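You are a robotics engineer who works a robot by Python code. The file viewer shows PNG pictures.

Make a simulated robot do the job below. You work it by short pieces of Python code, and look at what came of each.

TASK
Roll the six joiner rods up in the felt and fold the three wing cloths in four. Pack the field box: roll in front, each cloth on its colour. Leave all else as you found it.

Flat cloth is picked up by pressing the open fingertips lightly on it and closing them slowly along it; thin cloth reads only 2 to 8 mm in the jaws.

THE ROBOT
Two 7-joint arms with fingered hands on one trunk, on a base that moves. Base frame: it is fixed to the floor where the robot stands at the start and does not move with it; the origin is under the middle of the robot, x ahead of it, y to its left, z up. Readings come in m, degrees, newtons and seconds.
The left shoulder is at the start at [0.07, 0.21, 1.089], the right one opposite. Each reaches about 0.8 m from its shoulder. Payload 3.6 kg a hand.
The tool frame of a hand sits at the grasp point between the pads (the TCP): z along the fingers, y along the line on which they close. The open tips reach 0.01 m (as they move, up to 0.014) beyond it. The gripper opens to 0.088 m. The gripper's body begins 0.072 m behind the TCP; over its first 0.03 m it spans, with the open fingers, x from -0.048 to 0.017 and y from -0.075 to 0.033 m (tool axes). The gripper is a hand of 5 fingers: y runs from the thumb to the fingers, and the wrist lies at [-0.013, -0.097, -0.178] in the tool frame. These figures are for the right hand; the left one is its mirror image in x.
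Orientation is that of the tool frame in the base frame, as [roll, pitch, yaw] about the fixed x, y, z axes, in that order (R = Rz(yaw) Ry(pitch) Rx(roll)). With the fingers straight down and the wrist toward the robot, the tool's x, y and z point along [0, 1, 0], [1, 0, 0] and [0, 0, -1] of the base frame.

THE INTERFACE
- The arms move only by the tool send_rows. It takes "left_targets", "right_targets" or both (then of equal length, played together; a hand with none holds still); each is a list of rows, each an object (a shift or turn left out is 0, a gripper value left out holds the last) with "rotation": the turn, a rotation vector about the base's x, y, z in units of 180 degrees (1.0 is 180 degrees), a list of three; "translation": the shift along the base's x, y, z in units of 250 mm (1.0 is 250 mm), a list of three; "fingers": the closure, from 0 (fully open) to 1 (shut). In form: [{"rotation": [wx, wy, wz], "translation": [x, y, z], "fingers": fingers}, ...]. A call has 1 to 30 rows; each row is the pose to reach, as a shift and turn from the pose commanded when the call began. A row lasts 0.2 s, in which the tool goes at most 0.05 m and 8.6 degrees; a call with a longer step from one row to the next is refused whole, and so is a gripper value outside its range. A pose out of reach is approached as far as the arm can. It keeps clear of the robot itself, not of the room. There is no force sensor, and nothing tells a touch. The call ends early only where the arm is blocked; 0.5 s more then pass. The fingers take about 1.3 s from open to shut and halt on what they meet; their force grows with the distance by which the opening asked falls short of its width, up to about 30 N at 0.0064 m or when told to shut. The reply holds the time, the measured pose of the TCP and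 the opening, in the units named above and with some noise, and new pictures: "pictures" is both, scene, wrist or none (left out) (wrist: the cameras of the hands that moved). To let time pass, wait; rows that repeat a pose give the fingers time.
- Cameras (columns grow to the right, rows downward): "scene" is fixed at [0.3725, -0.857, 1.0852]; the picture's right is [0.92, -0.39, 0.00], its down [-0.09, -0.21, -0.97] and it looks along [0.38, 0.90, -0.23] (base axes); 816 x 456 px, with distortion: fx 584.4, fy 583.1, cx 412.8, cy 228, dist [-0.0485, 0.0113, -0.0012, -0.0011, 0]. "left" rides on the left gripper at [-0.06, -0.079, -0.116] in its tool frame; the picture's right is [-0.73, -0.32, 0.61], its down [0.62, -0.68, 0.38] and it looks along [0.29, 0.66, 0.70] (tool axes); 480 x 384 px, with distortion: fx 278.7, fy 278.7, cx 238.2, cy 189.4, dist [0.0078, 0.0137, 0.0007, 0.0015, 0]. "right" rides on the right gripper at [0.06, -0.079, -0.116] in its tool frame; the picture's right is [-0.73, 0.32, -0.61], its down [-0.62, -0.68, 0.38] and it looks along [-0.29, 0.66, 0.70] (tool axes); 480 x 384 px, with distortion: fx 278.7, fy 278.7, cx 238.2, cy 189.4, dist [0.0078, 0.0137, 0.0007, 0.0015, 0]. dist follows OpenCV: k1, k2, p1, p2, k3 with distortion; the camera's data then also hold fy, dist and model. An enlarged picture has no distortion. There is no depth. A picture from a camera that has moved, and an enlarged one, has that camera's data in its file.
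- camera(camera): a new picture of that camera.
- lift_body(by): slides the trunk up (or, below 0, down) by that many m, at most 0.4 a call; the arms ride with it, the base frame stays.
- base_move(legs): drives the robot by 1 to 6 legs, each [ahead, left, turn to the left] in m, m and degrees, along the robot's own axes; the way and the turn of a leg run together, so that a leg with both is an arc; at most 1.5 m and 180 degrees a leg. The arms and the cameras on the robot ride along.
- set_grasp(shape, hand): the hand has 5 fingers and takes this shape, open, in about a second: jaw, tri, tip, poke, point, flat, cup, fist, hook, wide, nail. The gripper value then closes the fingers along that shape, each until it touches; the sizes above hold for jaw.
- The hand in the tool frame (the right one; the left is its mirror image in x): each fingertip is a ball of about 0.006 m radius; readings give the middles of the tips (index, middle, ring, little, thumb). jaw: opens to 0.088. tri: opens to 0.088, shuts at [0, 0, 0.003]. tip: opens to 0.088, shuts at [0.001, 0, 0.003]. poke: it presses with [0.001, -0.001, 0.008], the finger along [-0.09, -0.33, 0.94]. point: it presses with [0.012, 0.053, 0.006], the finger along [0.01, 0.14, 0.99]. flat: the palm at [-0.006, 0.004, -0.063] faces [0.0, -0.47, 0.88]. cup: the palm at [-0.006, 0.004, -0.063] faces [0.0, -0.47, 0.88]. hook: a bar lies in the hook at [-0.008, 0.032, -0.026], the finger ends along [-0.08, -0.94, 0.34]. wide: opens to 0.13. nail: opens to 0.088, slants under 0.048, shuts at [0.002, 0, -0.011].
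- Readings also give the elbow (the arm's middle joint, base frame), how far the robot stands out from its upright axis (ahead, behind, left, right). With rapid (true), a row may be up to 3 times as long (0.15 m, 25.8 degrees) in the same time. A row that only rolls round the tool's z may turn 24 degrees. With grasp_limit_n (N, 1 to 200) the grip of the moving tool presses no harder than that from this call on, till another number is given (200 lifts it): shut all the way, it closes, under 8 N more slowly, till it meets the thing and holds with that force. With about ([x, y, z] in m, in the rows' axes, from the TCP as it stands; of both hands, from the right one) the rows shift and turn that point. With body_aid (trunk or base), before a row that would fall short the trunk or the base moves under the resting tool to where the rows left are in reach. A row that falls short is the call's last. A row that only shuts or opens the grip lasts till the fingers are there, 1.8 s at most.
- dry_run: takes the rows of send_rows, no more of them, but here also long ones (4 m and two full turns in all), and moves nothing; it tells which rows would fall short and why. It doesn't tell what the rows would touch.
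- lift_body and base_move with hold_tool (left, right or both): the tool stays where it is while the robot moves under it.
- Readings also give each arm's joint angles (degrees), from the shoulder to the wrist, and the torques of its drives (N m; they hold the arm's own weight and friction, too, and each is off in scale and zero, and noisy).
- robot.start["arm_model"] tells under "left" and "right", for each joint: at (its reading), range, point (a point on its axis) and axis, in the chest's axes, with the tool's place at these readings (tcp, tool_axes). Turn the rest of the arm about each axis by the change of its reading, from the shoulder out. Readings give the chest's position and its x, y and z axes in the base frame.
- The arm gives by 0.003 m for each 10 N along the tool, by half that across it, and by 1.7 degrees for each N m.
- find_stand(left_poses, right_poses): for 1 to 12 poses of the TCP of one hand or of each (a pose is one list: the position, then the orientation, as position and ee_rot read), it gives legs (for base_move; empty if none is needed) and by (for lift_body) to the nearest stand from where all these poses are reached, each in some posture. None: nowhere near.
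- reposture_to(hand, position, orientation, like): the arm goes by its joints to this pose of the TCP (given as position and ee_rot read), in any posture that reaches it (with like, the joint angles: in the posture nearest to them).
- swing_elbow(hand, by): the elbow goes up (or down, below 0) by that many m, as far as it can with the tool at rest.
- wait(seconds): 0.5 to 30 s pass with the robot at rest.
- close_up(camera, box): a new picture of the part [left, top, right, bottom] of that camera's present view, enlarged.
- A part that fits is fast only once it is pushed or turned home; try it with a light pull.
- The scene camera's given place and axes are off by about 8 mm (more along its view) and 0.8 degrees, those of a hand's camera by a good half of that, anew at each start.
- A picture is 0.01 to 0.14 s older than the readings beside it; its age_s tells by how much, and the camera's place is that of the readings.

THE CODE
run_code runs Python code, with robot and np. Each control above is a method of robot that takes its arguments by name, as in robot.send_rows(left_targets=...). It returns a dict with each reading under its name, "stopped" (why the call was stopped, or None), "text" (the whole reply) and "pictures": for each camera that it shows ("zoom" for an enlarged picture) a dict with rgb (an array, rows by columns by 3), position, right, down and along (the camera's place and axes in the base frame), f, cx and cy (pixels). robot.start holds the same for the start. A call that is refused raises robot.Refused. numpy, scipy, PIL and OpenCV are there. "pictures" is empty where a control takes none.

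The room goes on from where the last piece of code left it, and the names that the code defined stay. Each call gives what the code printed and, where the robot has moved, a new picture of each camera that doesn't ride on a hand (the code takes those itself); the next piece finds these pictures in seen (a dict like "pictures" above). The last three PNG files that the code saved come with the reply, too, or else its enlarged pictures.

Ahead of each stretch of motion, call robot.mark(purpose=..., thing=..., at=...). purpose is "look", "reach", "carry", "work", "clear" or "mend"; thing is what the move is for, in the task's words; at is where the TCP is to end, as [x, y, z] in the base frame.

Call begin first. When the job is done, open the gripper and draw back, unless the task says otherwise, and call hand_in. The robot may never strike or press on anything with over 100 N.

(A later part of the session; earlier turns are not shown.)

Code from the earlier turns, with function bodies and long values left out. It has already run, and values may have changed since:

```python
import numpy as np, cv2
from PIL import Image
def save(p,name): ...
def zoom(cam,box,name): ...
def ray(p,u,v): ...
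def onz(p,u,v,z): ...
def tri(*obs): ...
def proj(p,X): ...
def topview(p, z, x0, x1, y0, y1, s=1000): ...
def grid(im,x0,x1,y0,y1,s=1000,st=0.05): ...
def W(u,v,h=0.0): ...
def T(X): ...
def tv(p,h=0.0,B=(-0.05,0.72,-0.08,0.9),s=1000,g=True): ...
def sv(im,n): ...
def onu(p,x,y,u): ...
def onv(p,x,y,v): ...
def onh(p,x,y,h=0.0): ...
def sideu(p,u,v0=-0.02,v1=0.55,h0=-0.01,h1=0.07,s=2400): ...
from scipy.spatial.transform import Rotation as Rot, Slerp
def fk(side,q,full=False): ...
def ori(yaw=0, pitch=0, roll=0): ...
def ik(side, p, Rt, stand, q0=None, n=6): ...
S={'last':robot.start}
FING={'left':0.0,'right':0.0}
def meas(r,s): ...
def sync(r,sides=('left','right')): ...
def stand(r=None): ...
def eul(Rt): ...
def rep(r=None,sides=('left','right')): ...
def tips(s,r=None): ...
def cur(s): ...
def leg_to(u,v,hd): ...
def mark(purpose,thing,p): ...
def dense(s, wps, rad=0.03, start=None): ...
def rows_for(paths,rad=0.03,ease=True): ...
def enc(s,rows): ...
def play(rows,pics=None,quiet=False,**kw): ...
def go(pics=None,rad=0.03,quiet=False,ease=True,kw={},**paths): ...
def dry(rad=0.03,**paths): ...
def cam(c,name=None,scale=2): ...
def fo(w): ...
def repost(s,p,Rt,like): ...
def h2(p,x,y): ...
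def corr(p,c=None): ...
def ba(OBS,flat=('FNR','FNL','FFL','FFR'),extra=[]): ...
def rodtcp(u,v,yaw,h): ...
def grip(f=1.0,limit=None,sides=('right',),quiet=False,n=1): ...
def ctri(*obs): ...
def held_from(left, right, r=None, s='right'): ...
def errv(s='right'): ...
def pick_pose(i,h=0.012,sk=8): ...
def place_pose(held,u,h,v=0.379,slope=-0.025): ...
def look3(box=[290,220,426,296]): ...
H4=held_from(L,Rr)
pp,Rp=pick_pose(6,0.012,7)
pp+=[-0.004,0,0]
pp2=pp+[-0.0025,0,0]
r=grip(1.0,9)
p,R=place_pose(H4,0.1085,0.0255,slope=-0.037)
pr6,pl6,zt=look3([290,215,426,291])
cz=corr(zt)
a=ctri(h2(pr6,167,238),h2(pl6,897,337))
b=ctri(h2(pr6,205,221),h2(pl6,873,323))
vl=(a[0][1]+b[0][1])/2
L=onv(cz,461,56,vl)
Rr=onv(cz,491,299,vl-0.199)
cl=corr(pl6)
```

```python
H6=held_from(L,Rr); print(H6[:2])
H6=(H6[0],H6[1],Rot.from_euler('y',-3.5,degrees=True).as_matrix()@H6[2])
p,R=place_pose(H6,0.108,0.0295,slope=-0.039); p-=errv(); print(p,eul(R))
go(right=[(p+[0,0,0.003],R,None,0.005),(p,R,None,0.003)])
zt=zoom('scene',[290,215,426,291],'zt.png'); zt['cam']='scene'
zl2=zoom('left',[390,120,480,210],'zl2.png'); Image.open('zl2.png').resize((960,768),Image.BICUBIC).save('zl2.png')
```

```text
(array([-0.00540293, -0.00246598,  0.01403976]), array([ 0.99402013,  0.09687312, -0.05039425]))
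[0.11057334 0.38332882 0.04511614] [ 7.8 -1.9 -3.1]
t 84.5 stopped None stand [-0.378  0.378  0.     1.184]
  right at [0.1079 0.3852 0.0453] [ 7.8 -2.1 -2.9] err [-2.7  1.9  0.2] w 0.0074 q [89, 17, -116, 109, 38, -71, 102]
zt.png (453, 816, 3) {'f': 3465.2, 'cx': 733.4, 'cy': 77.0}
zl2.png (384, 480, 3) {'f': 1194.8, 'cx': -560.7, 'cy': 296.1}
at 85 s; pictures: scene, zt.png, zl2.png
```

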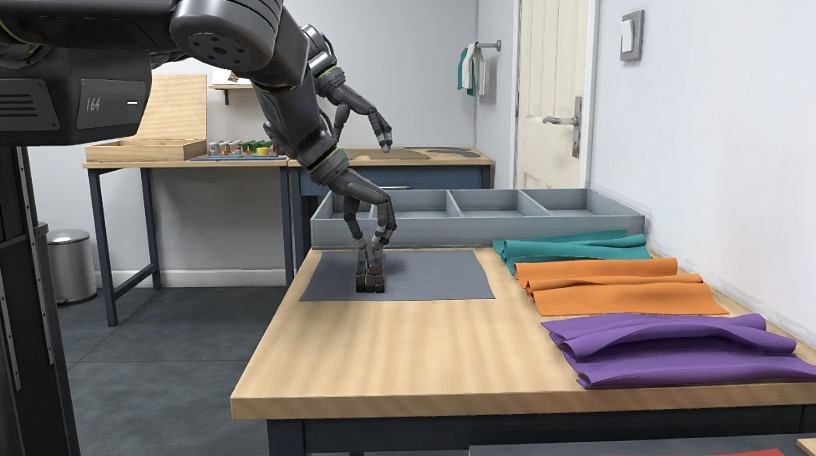

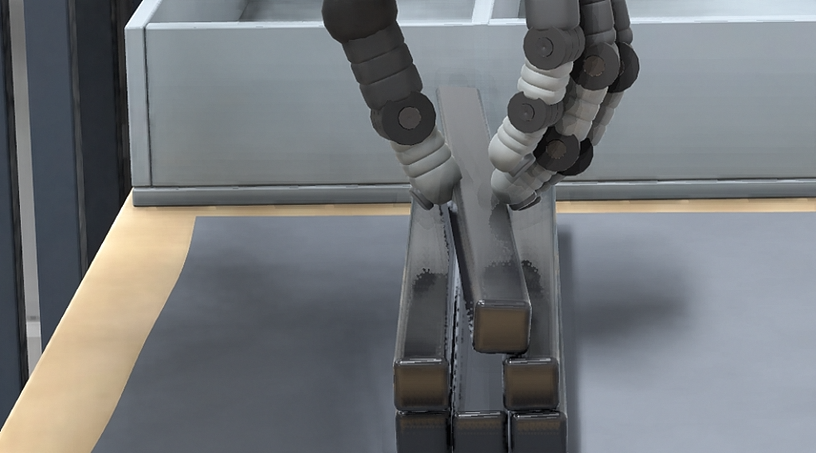

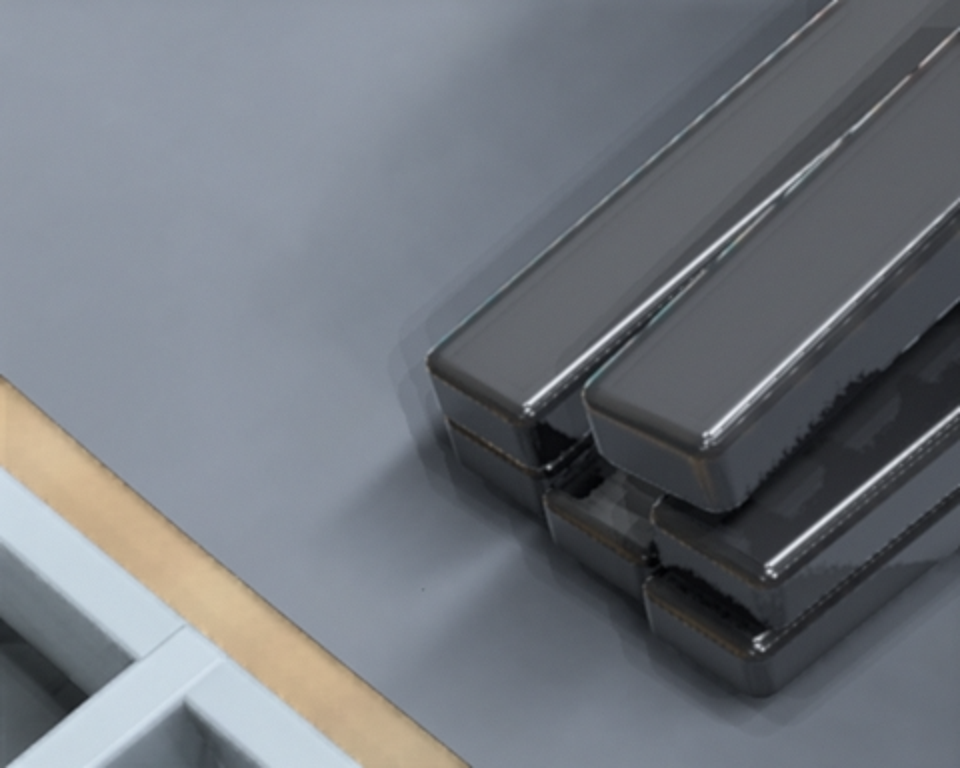

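```python
cz=corr(zt)
L=onv(cz,457,88,0.479);Rr=onv(cz,503,303,0.280); print(L,Rr,tips('right'))
L[2]+=0.001
H6=held_from(L,Rr); print(H6[:2])
p,R=place_pose(H6,0.1078,0.0275,slope=-0.039); p-=errv(); print(p,eul(R))
go(right=[(p+[0,0,0.002],R,None,0.005),(p,R,None,0.003)])
zt=zoom('scene',[290,215,426,291],'zt.png'); zt['cam']='scene'
zl2=zoom('left',[390,120,480,210],'zl2.png'); Image.open('zl2.png').resize((960,768),Image.BICUBIC).save('zl2.png')
```

```text
[0.0967 0.479  0.0434] [0.1181 0.28   0.0396] [[0.1161 0.3905 0.0409]
 [0.1173 0.3771 0.0431]
 [0.1162 0.3638 0.0463]
 [0.1164 0.3501 0.057 ]
 [0.096  0.3838 0.0426]]
(array([-0.00480039, -0.00182865,  0.0155062 ]), array([ 0.99684822,  0.02996494, -0.07345564]))
[0.11139713 0.3831432  0.04247624] [ 4.  -2.  -4.3]
t 85.5 stopped None stand [-0.378  0.378  0.     1.182]
  right at [0.1106 0.3834 0.0423] [ 4.  -1.9 -4.4] err [-0.8  0.3 -0.2] w 0.0067 q [92, 13, -119, 107, 42, -72, 106]
zt.png (453, 816, 3) {'f': 3465.2, 'cx': 733.4, 'cy': 77.0}
zl2.png (384, 480, 3) {'f': 1194.8, 'cx': -560.7, 'cy': 296.1}
at 86 s; pictures: scene, zt.png, zl2.png
```

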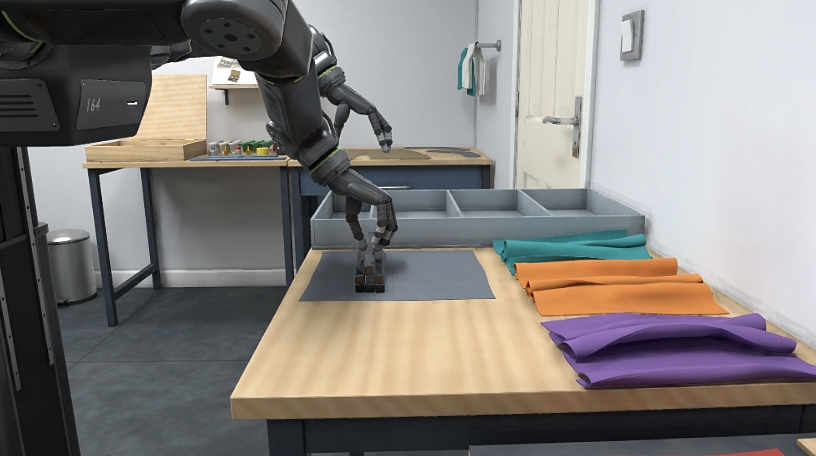

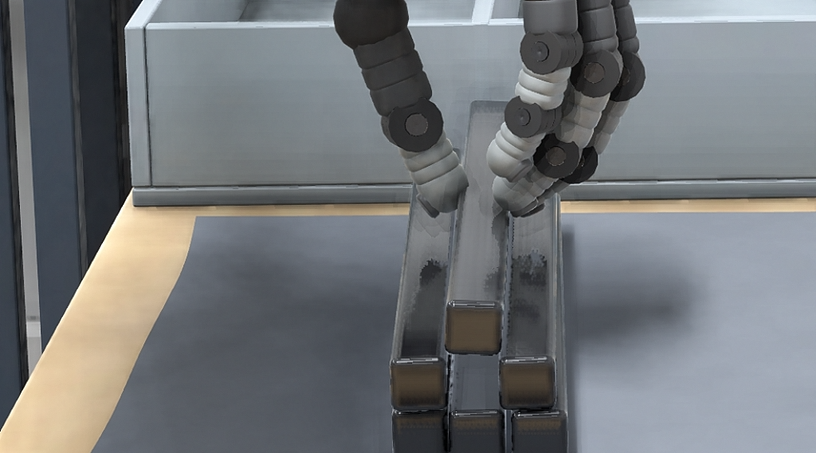

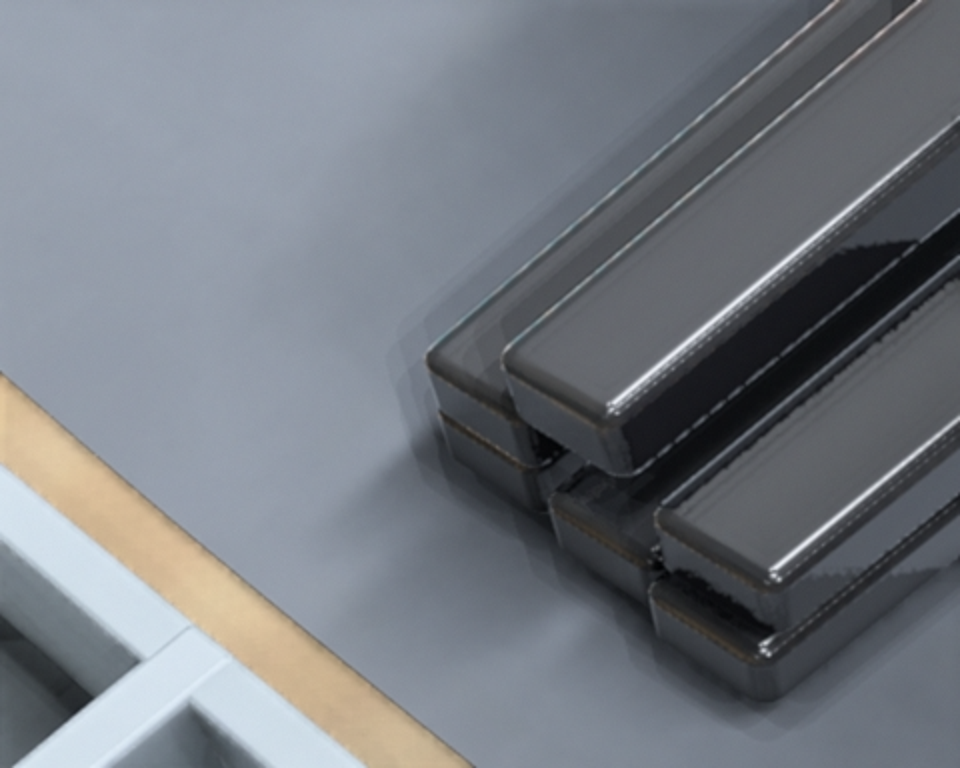

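```python
p0,R0c=cur('right'); Rn=Rot.from_euler('z',0.55,degrees=True).as_matrix()@R0c
p=p0+[-0.001,0,-0.0055]
go(right=[(p0+[-0.001,0,-0.001],Rn,None,0.002),(p,Rn,None,0.002)])
zt=zoom('scene',[290,215,426,291],'zt.png'); zt['cam']='scene'
zl2=zoom('left',[390,120,480,210],'zl2.png'); Image.open('zl2.png').resize((960,768),Image.BICUBIC).save('zl2.png')
```

```text
t 86.6 stopped None stand [-0.378  0.378  0.     1.182]
  right at [0.1094 0.3838 0.0371] [ 4.5 -1.8 -4.6] err [-1.   0.7  0.1] w 0.0072 q [92, 13, -120, 107, 41, -72, 106]
zt.png (453, 816, 3) {'f': 3465.2, 'cx': 733.4, 'cy': 77.0}
zl2.png (384, 480, 3) {'f': 1194.8, 'cx': -560.7, 'cy': 296.1}
at 87 s; pictures: scene, zt.png, zl2.png
```

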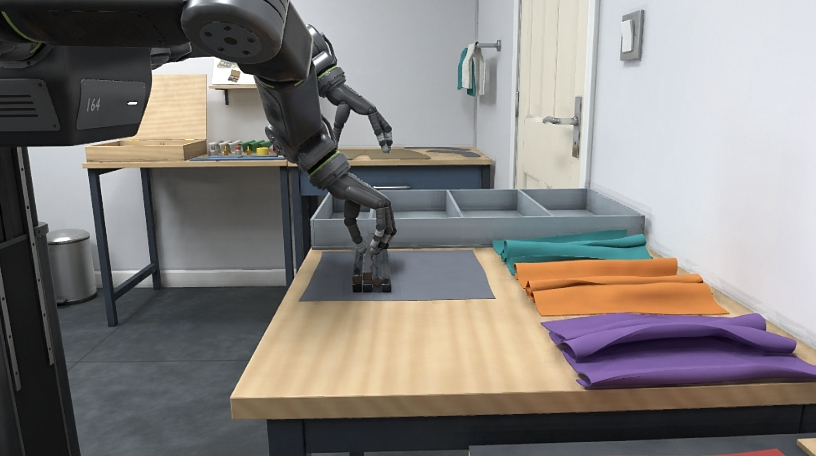

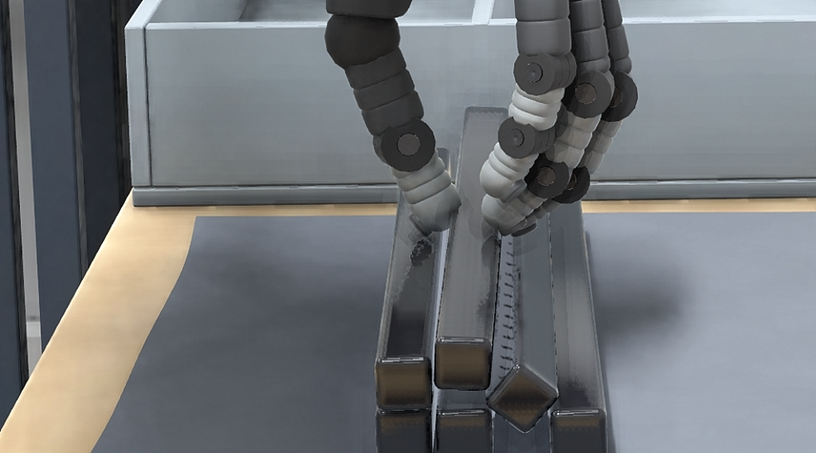

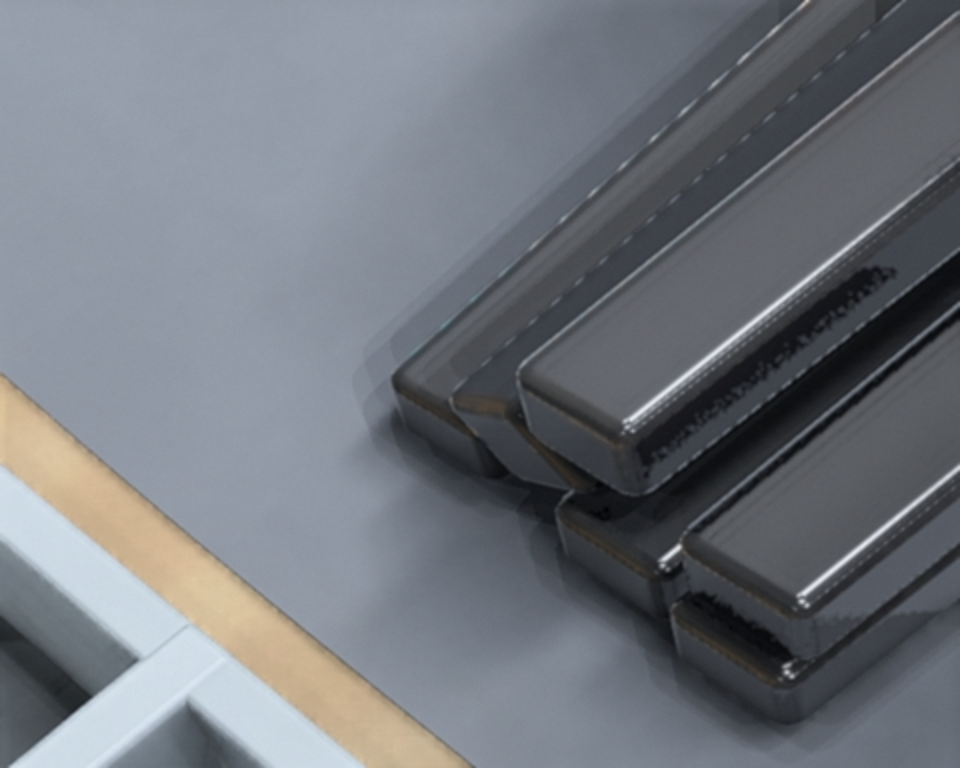

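```python
mark('clear','joiner rod',p+[0,0,0.03])
go(right=[(p+[0.0005,0,0.0],Rn,fo(0.02),0.002)],quiet=True,ease=False)
go(right=[(p+[0.0005,0,0.002],Rn,fo(0.026),0.002),(p+[-0.01,-0.01,0.035],ori(5),fo(0.05),0.015)])
zt=zoom('scene',[290,225,426,301],'zt.png'); zt['cam']='scene'
zl2=zoom('left',[390,120,480,210],'zl2.png'); Image.open('zl2.png').resize((960,768),Image.BICUBIC).save('zl2.png')
pr5=cam('right','r1.png')
```

```text
t 89.7 stopped None stand [-0.378  0.378  0.     1.182]
  right at [0.0987 0.3734 0.0711] [ 4.8 -0.1 -0.1] err [-1.7  0.3 -0.9] w 0.0482 q [95, 20, -116, 114, 44, -70, 105]
zt.png (453, 816, 3) {'f': 3461.4, 'cx': 733.1, 'cy': 17.7}
zl2.png (384, 480, 3) {'f': 1194.8, 'cx': -560.7, 'cy': 296.1}
at 90 s; pictures: scene, zt.png, zl2.png, r1.png
```

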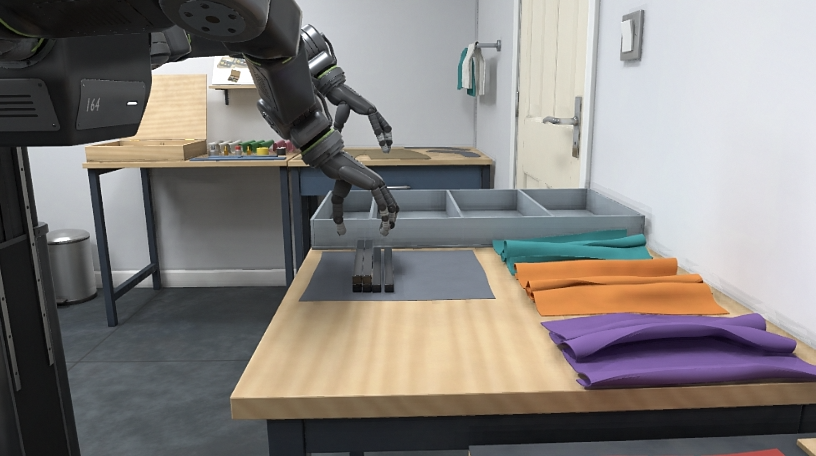

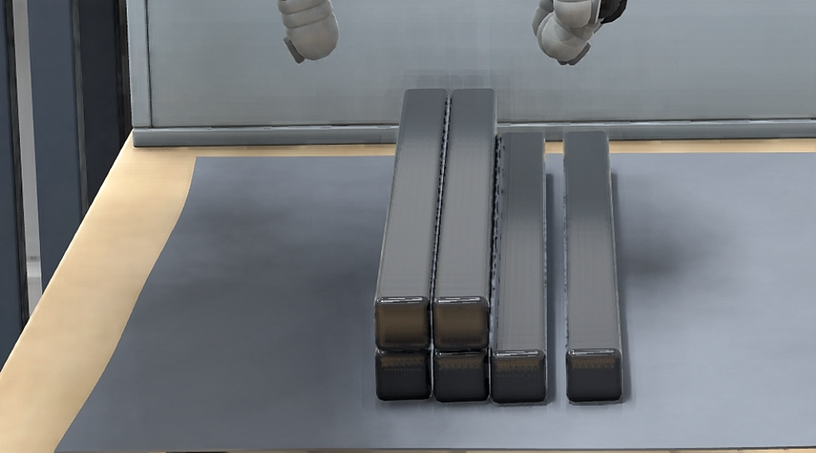

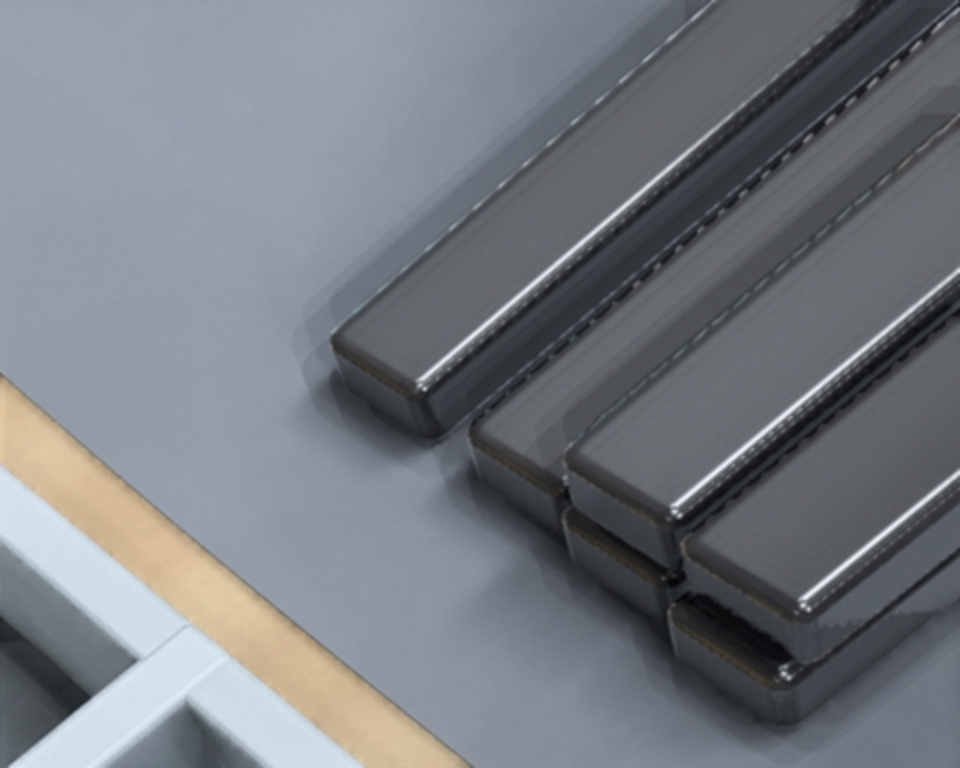

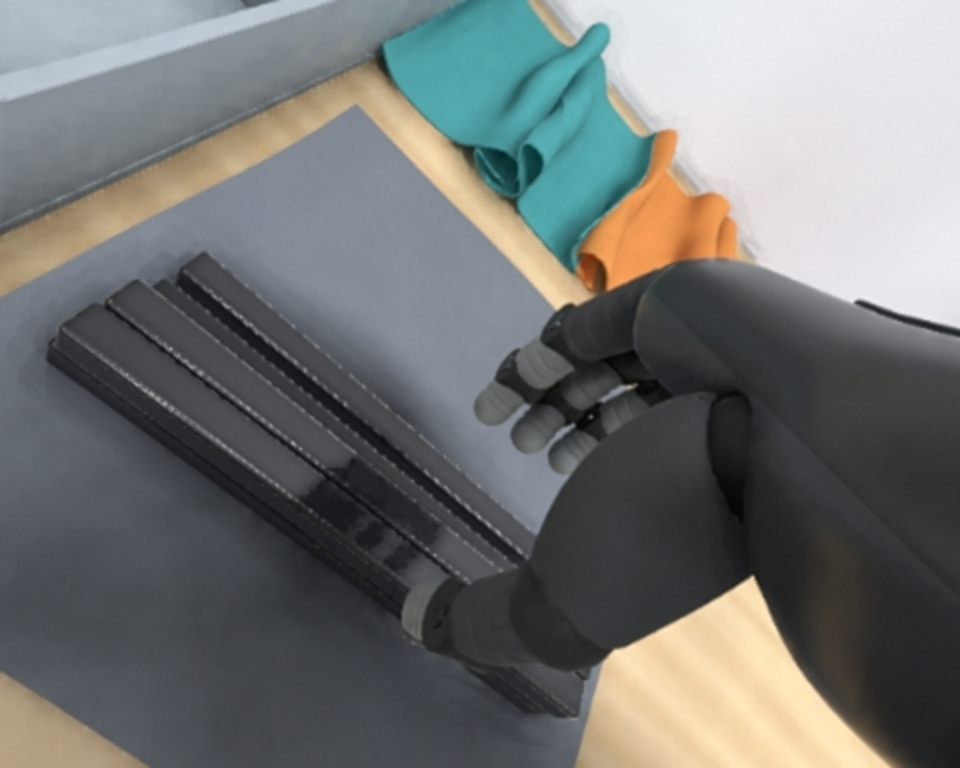

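```python
RL=ori(-7,-1.5); RR=ori(7,-1.5)
pR=np.array([0.0435,0.297,0.02]); pL=np.array([0.0425,0.463,0.02])
wl=[((0.04,0.475,0.09),RL,fo(0.028)),(pL,RL,None,0.025)]; wr=[((0.05,0.305,0.07),RR,fo(0.028)),(pR,RR,None,0.025)]
dry(left=wl,right=wr)
mark('reach','felt',pR-[0,0,0.011])
go(left=wl,right=wr)
print(tips('left'));print(tips('right'))
pr6,pl6,zt=look3([280,225,416,301])
```

```text
9 rows: every row is in reach
left fingertips at the last pose, as now bent (base frame): [[0.656, 0.026, 0.84], [0.663, 0.037, 0.839], [0.67, 0.05, 0.842], [0.674, 0.062, 0.858], [0.571, 0.078, 0.838]]
right fingertips at the last pose, as now bent (base frame): [[0.584, -0.102, 0.838], [0.581, -0.117, 0.839], [0.578, -0.129, 0.841], [0.576, -0.142, 0.852], [0.524, -0.091, 0.837]]
t 92.8 stopped None stand [-0.378  0.378  0.     1.184]
  left at [0.0411 0.4627 0.0217] [-7.1 -1.6  0.3] err [-1.4 -0.3  1.7] w 0.0276 q [82, 38, -118, 128, 23, -74, 104]
  right at [0.0432 0.2983 0.019 ] [ 6.9 -1.3  0. ] err [-0.3  1.3 -1. ] w 0.0288 q [90, 32, -126, 127, 25, -71, 111]
[[0.0604 0.4547 0.0186]
 [0.0623 0.4689 0.0192]
 [0.0649 0.4829 0.0227]
 [0.0671 0.4965 0.0321]
 [0.0221 0.4652 0.0185]]
[[0.0624 0.3054 0.017 ]
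 [0.0649 0.2927 0.0166]
 [0.0671 0.2781 0.0188]
 [0.0694 0.2654 0.0299]
 [0.0239 0.2955 0.0169]]
zt.png (453, 816, 3) {'f': 3461.4, 'cx': 792.7, 'cy': 17.7}
at 93 s; pictures: scene, r1.png, l1.png, zt.png
```

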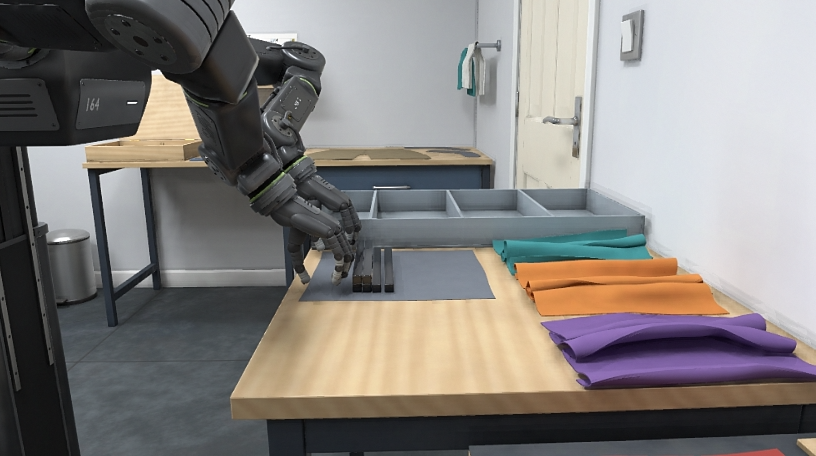

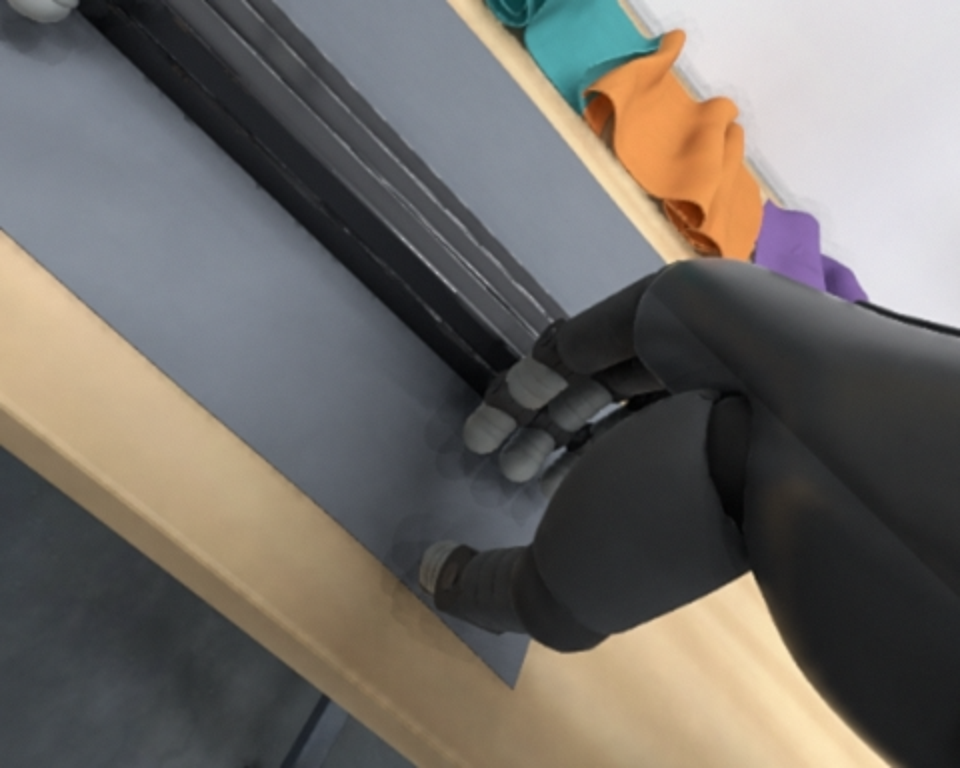

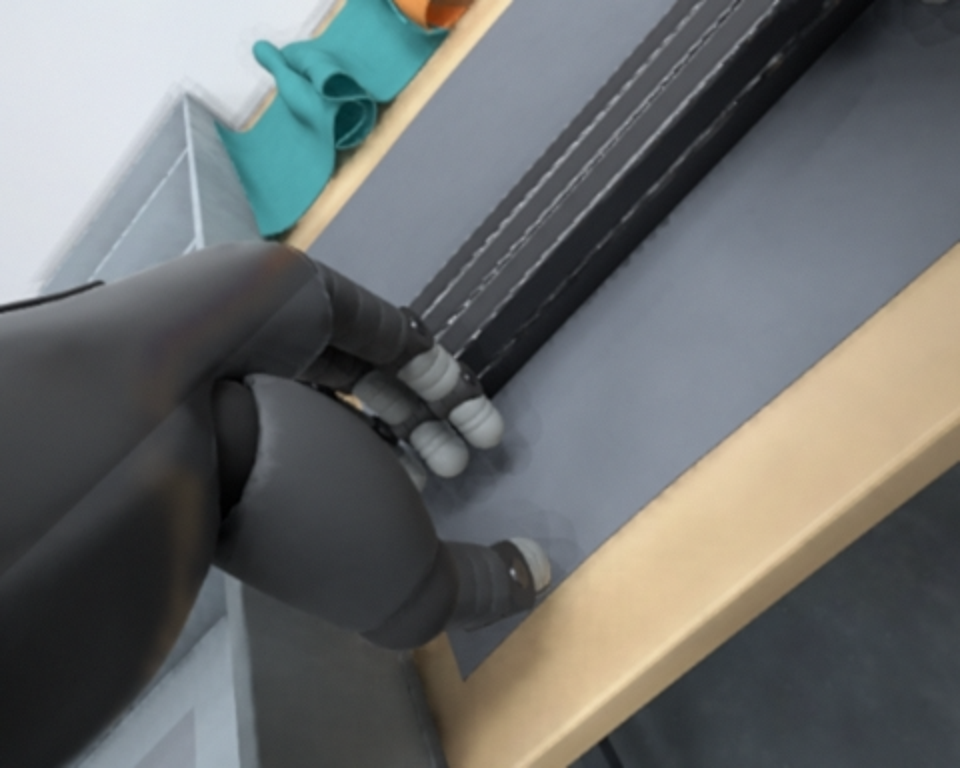

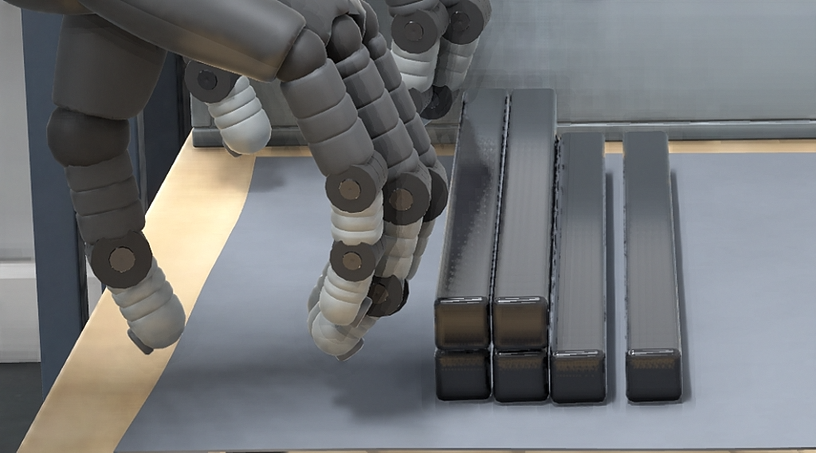

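```python
pR0=np.array([0.0445,0.297,0.0088]); pL0=np.array([0.0445,0.463,0.0078])
r=go(left=[(pL0+[0,0,0.004],RL,fo(0.0245),0.006),(pL0,RL,None,0.003)],right=[(pR0+[0,0,0.004],RR,None,0.006),(pR0,RR,None,0.003)])
print(tips('left'));print(tips('right'))
zt=zoom('scene',[280,225,416,301],'zt.png')
def pinch(shift,n=7,limit=20,extra=1):
    rows={}
    for s,d in shift.items():
        p,R=cur(s); f0=FING[s]
        rows[s]=[(p+np.array(d)*(i+1)/n,R,f0+(1-f0)*(i+1)/n) for i in range(n)]; rows[s]+=[rows[s][-1]]*extra
    return play(rows,grasp_limit_n=limit)
mark('work','felt',pR0+[0.011,0,0])
r=pinch({'left':(0.009,0,0),'right':(0.011,0,0)},n=6)
print(tips('left'));print(tips('right'))
pr6=cam('right','r1.png'); zu=zoom('scene',[280,225,416,301],'zu.png')
```

```text
t 94.2 stopped None stand [-0.378  0.378  0.     1.184]
  left at [0.0441 0.4625 0.0087] [-7.1 -1.6  0.2] err [-0.4 -0.5  0.9] w 0.0249 q [81, 37, -119, 126, 21, -73, 104]
  right at [0.0437 0.299  0.0092] [ 6.9 -1.3  0. ] err [-0.8  2.   0.4] w 0.0288 q [88, 32, -127, 126, 23, -70, 112]
[[0.0607 0.4551 0.0062]
 [0.0636 0.4687 0.0061]
 [0.0654 0.4832 0.009 ]
 [0.0686 0.4965 0.0189]
 [0.0261 0.4652 0.0067]]
[[0.0629 0.3062 0.0072]
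 [0.0654 0.2935 0.0068]
 [0.0676 0.2788 0.009 ]
 [0.0699 0.2661 0.0201]
 [0.0243 0.2963 0.0071]]
zt.png (453, 816, 3) {'f': 3461.4, 'cx': 792.7, 'cy': 17.7}
t 96.3 stopped None stand [-0.378  0.378  0.     1.185]
  left at [0.0535 0.4614 0.01  ] [-7.1 -1.7  0.3] err [-0.  -1.6  2.2] w 0.0 q [81, 37, -118, 125, 22, -71, 102]
  right at [0.0545 0.2976 0.0103] [ 6.9 -1.4 -0. ] err [-1.   0.6  1.5] w 0.0045 q [88, 32, -126, 124, 24, -69, 110]
[[0.0572 0.4548 0.0065]
 [0.0549 0.47   0.0058]
 [0.0554 0.4842 0.0084]
 [0.0571 0.4973 0.0204]
 [0.0501 0.4624 0.0068]]
[[0.0625 0.305  0.0076]
 [0.0615 0.2896 0.0081]
 [0.0615 0.2754 0.0102]
 [0.0641 0.2627 0.0199]
 [0.0536 0.2987 0.0106]]
zu.png (453, 816, 3) {'f': 3461.4, 'cx': 792.7, 'cy': 17.7}
at 98 s; pictures: scene, zt.png, r1.png, zu.png
```

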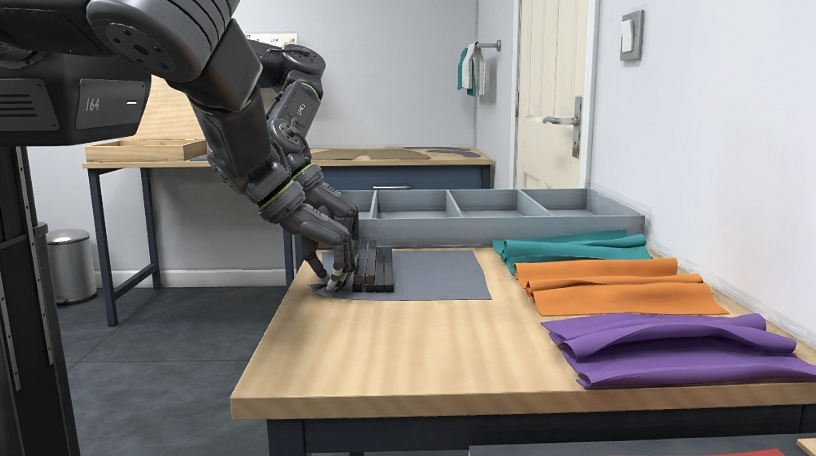

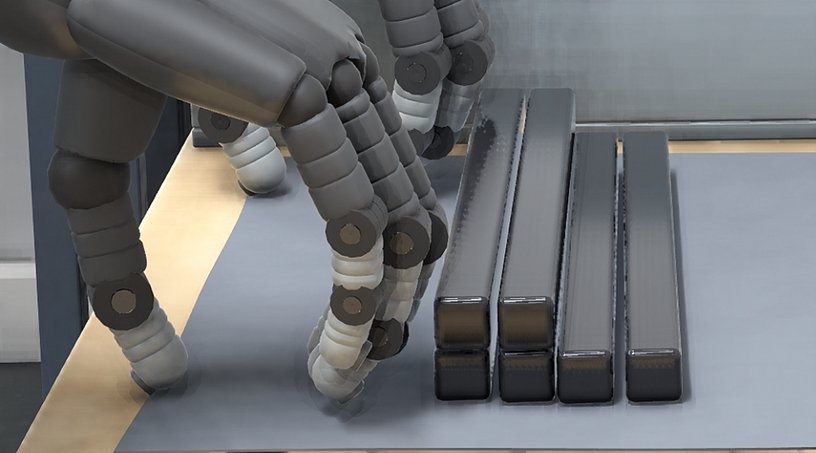

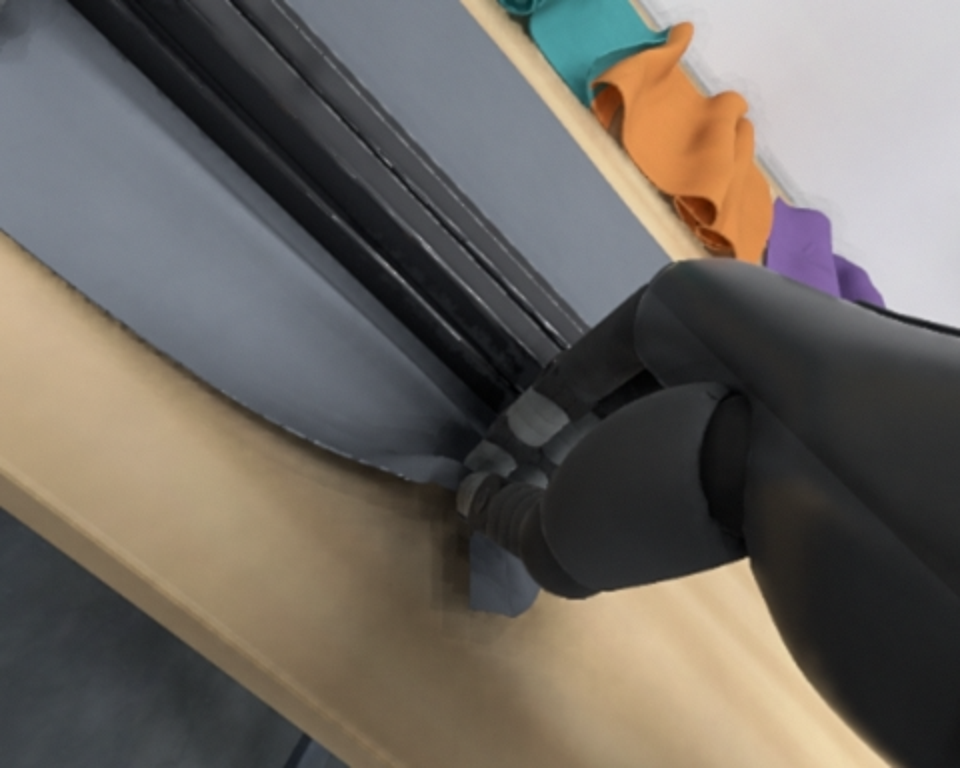

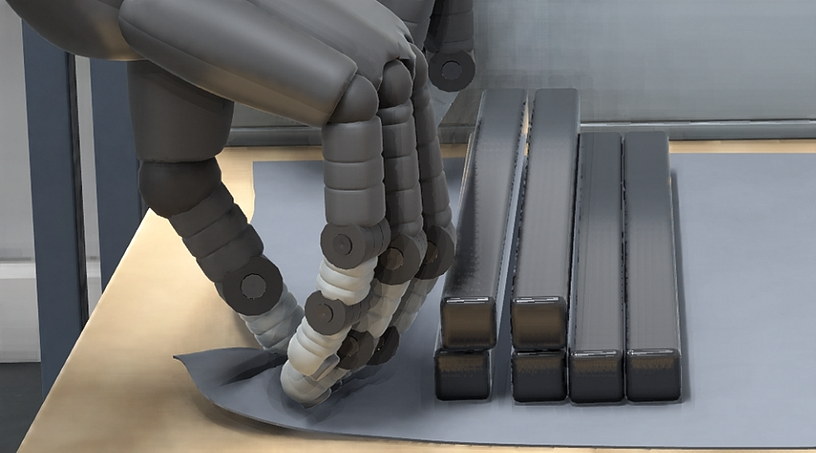

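```python
pl6=cam('left','l1.png')
print(S['last']['left_fingertips'],S['last']['right_fingertips'])
```

```text
[[-0.0061, 0.0044, 0.0036], [0.0087, 0.0002, 0.0043], [0.0229, -0.001, 0.0017], [0.0362, -0.0006, -0.0102], [0.0006, -0.0036, 0.0031]] [[0.0064, 0.0088, 0.0029], [-0.0088, 0.006, 0.0023], [-0.0229, 0.0043, 0.0002], [-0.0358, 0.0056, -0.0095], [0.0012, -0.0007, -0.0003]]
at 100 s; pictures: l1.png
```

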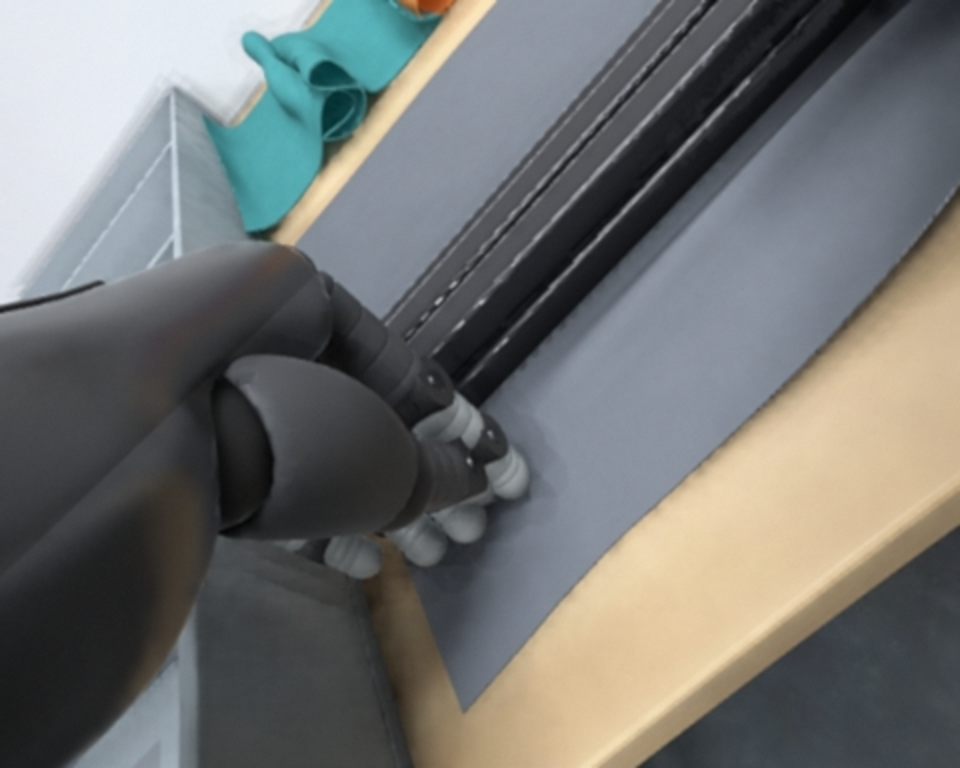

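```python
cl=corr(pl6)
print([onh(cl,x/2,y/2,0.001) for x,y in((465,712),(540,622),(610,547),(700,465))])
mark('mend','felt',(0.043,0.463,0.009))
RL2=ori(-7,-2.5)
pL0=np.array([0.0425,0.463,0.0088])
r=go(left=[((0.052,0.463,0.017),RL,0.9,0.008),(pL0+[0,0,0.008],RL2,fo(0.031),0.008),(pL0,RL2,None,0.003)],rad=0.005)
print(tips('left'))
pl6=cam('left','l1.png')
```

```text
[array([0.0177, 0.5   , 0.001 ]), array([0.0223, 0.4714, 0.001 ]), array([0.0249, 0.4469, 0.001 ]), array([0.0256, 0.4192, 0.001 ])]
t 102.0 stopped None stand [-0.378  0.378  0.     1.185]
  left at [0.0415 0.4627 0.0102] [-7.1 -2.7 -0.3] err [-1.  -0.3  1.4] w 0.0294 q [81, 37, -120, 127, 19, -73, 105]
[[0.0623 0.4556 0.0074]
 [0.064  0.4688 0.0089]
 [0.0662 0.4827 0.0107]
 [0.0691 0.4951 0.0216]
 [0.0202 0.4654 0.0061]]
at 102 s; pictures: scene, l1.png
```

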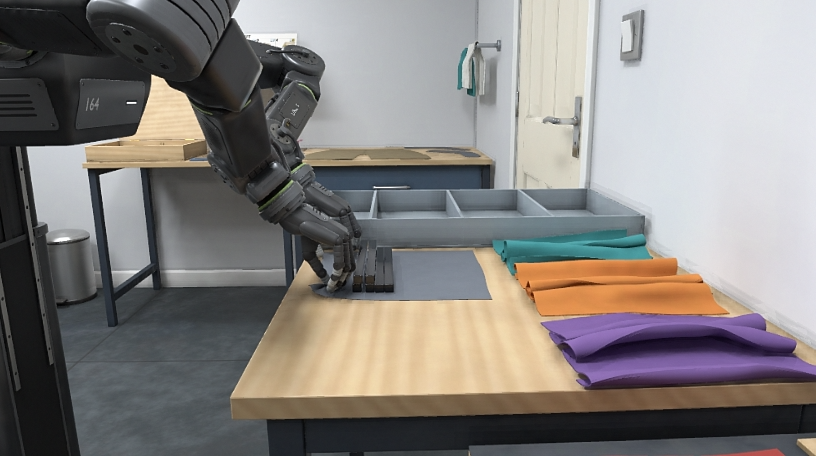

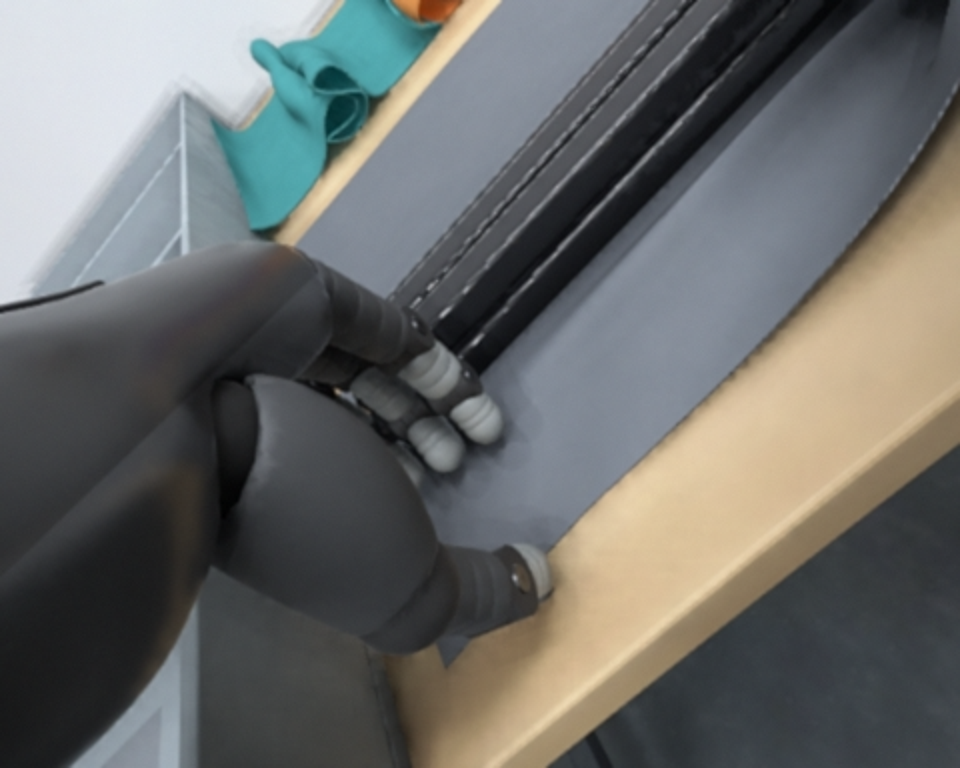

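```python
p,R=cur('left'); f0=FING['left']; R1=ori(-7,-1.5)
rows={'left':[(p+np.array([0.008*(i+1)/4,0,-0.0003]),R1 if i>0 else R,f0+(fo(0.014)-f0)*(i+1)/4) for i in range(4)]}
r=play(rows); print(tips('left'))
pl6=cam('left','l1.png')
```

```text
t 104.3 stopped None stand [-0.378  0.378  0.     1.185]
  left at [0.0507 0.4609 0.0087] [-7.  -1.6  0.1] err [ 0.2 -2.1  0.2] w 0.0079 q [81, 37, -119, 125, 22, -72, 103]
[[0.0567 0.4552 0.0065]
 [0.0621 0.4689 0.0063]
 [0.0575 0.4831 0.0093]
 [0.061  0.4958 0.0192]
 [0.0441 0.4623 0.0073]]
at 104 s; pictures: scene, l1.png
```

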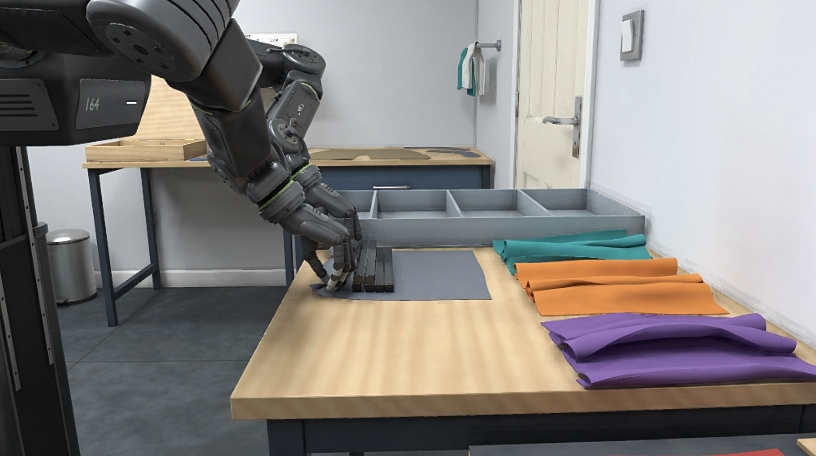

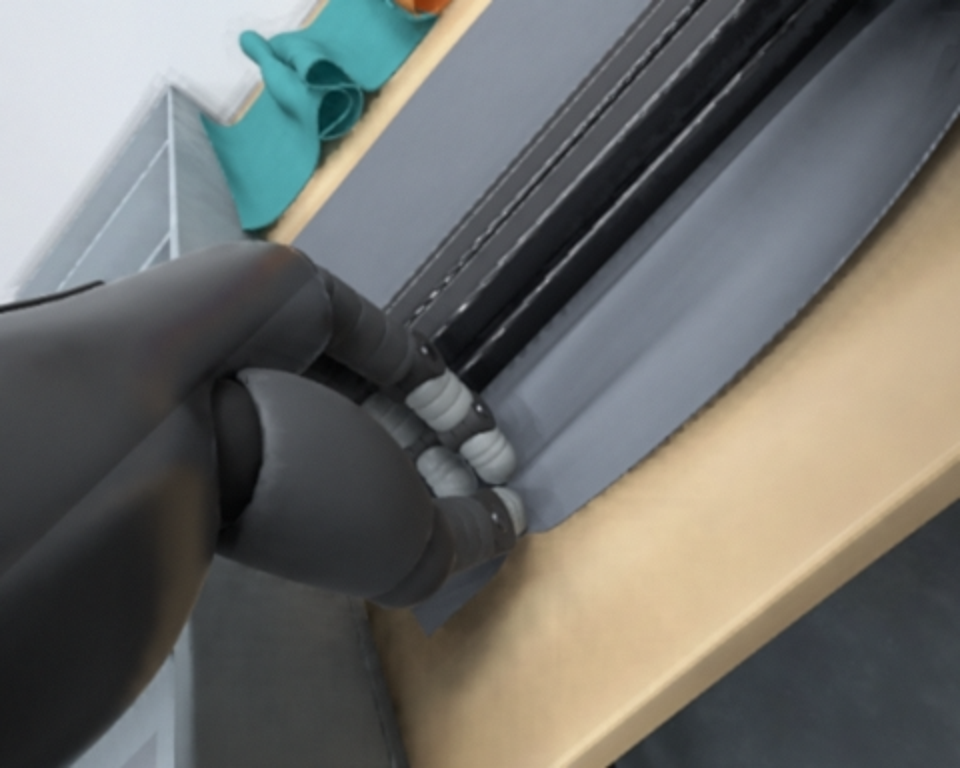

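```python
r=pinch({'left':(0.002,0,0)},n=2,extra=2); print(tips('left'))
pL,RLc=cur('left'); pR,RRc=cur('right')
mark('work','felt',(0.06,0.297,0.03))
r=go(left=[((0.058,0.462,0.026),None,None,0.008)],right=[((0.06,0.298,0.026),None,None,0.008)])
pr6,pl6,zt=look3([280,215,440,305])
```

```text
t 105.9 stopped None stand [-0.378  0.378  0.     1.185]
  left at [0.0525 0.4615 0.0088] [-7.2 -1.6  0.1] err [-0.  -1.5  0.3] w 0.0 q [81, 37, -119, 125, 22, -71, 103]
[[0.051  0.4563 0.0066]
 [0.0532 0.4722 0.0072]
 [0.0542 0.4848 0.0092]
 [0.0567 0.4966 0.0188]
 [0.0611 0.4629 0.0093]]
t 107.2 stopped None stand [-0.378  0.378  0.     1.184]
  left at [0.059  0.4612 0.0263] [-7.1 -1.5  0.1] err [ 1.  -0.8  0.3] w 0.0 q [83, 38, -117, 126, 25, -71, 101]
  right at [0.0591 0.2979 0.0253] [ 7.  -1.3 -0. ] err [-0.9 -0.1 -0.7] w 0.0034 q [91, 32, -126, 125, 27, -68, 110]
zt.png (453, 816, 3) {'f': 2925.2, 'cx': 673.0, 'cy': 65.0}
at 109 s; pictures: scene, r1.png, l1.png, zt.png
```

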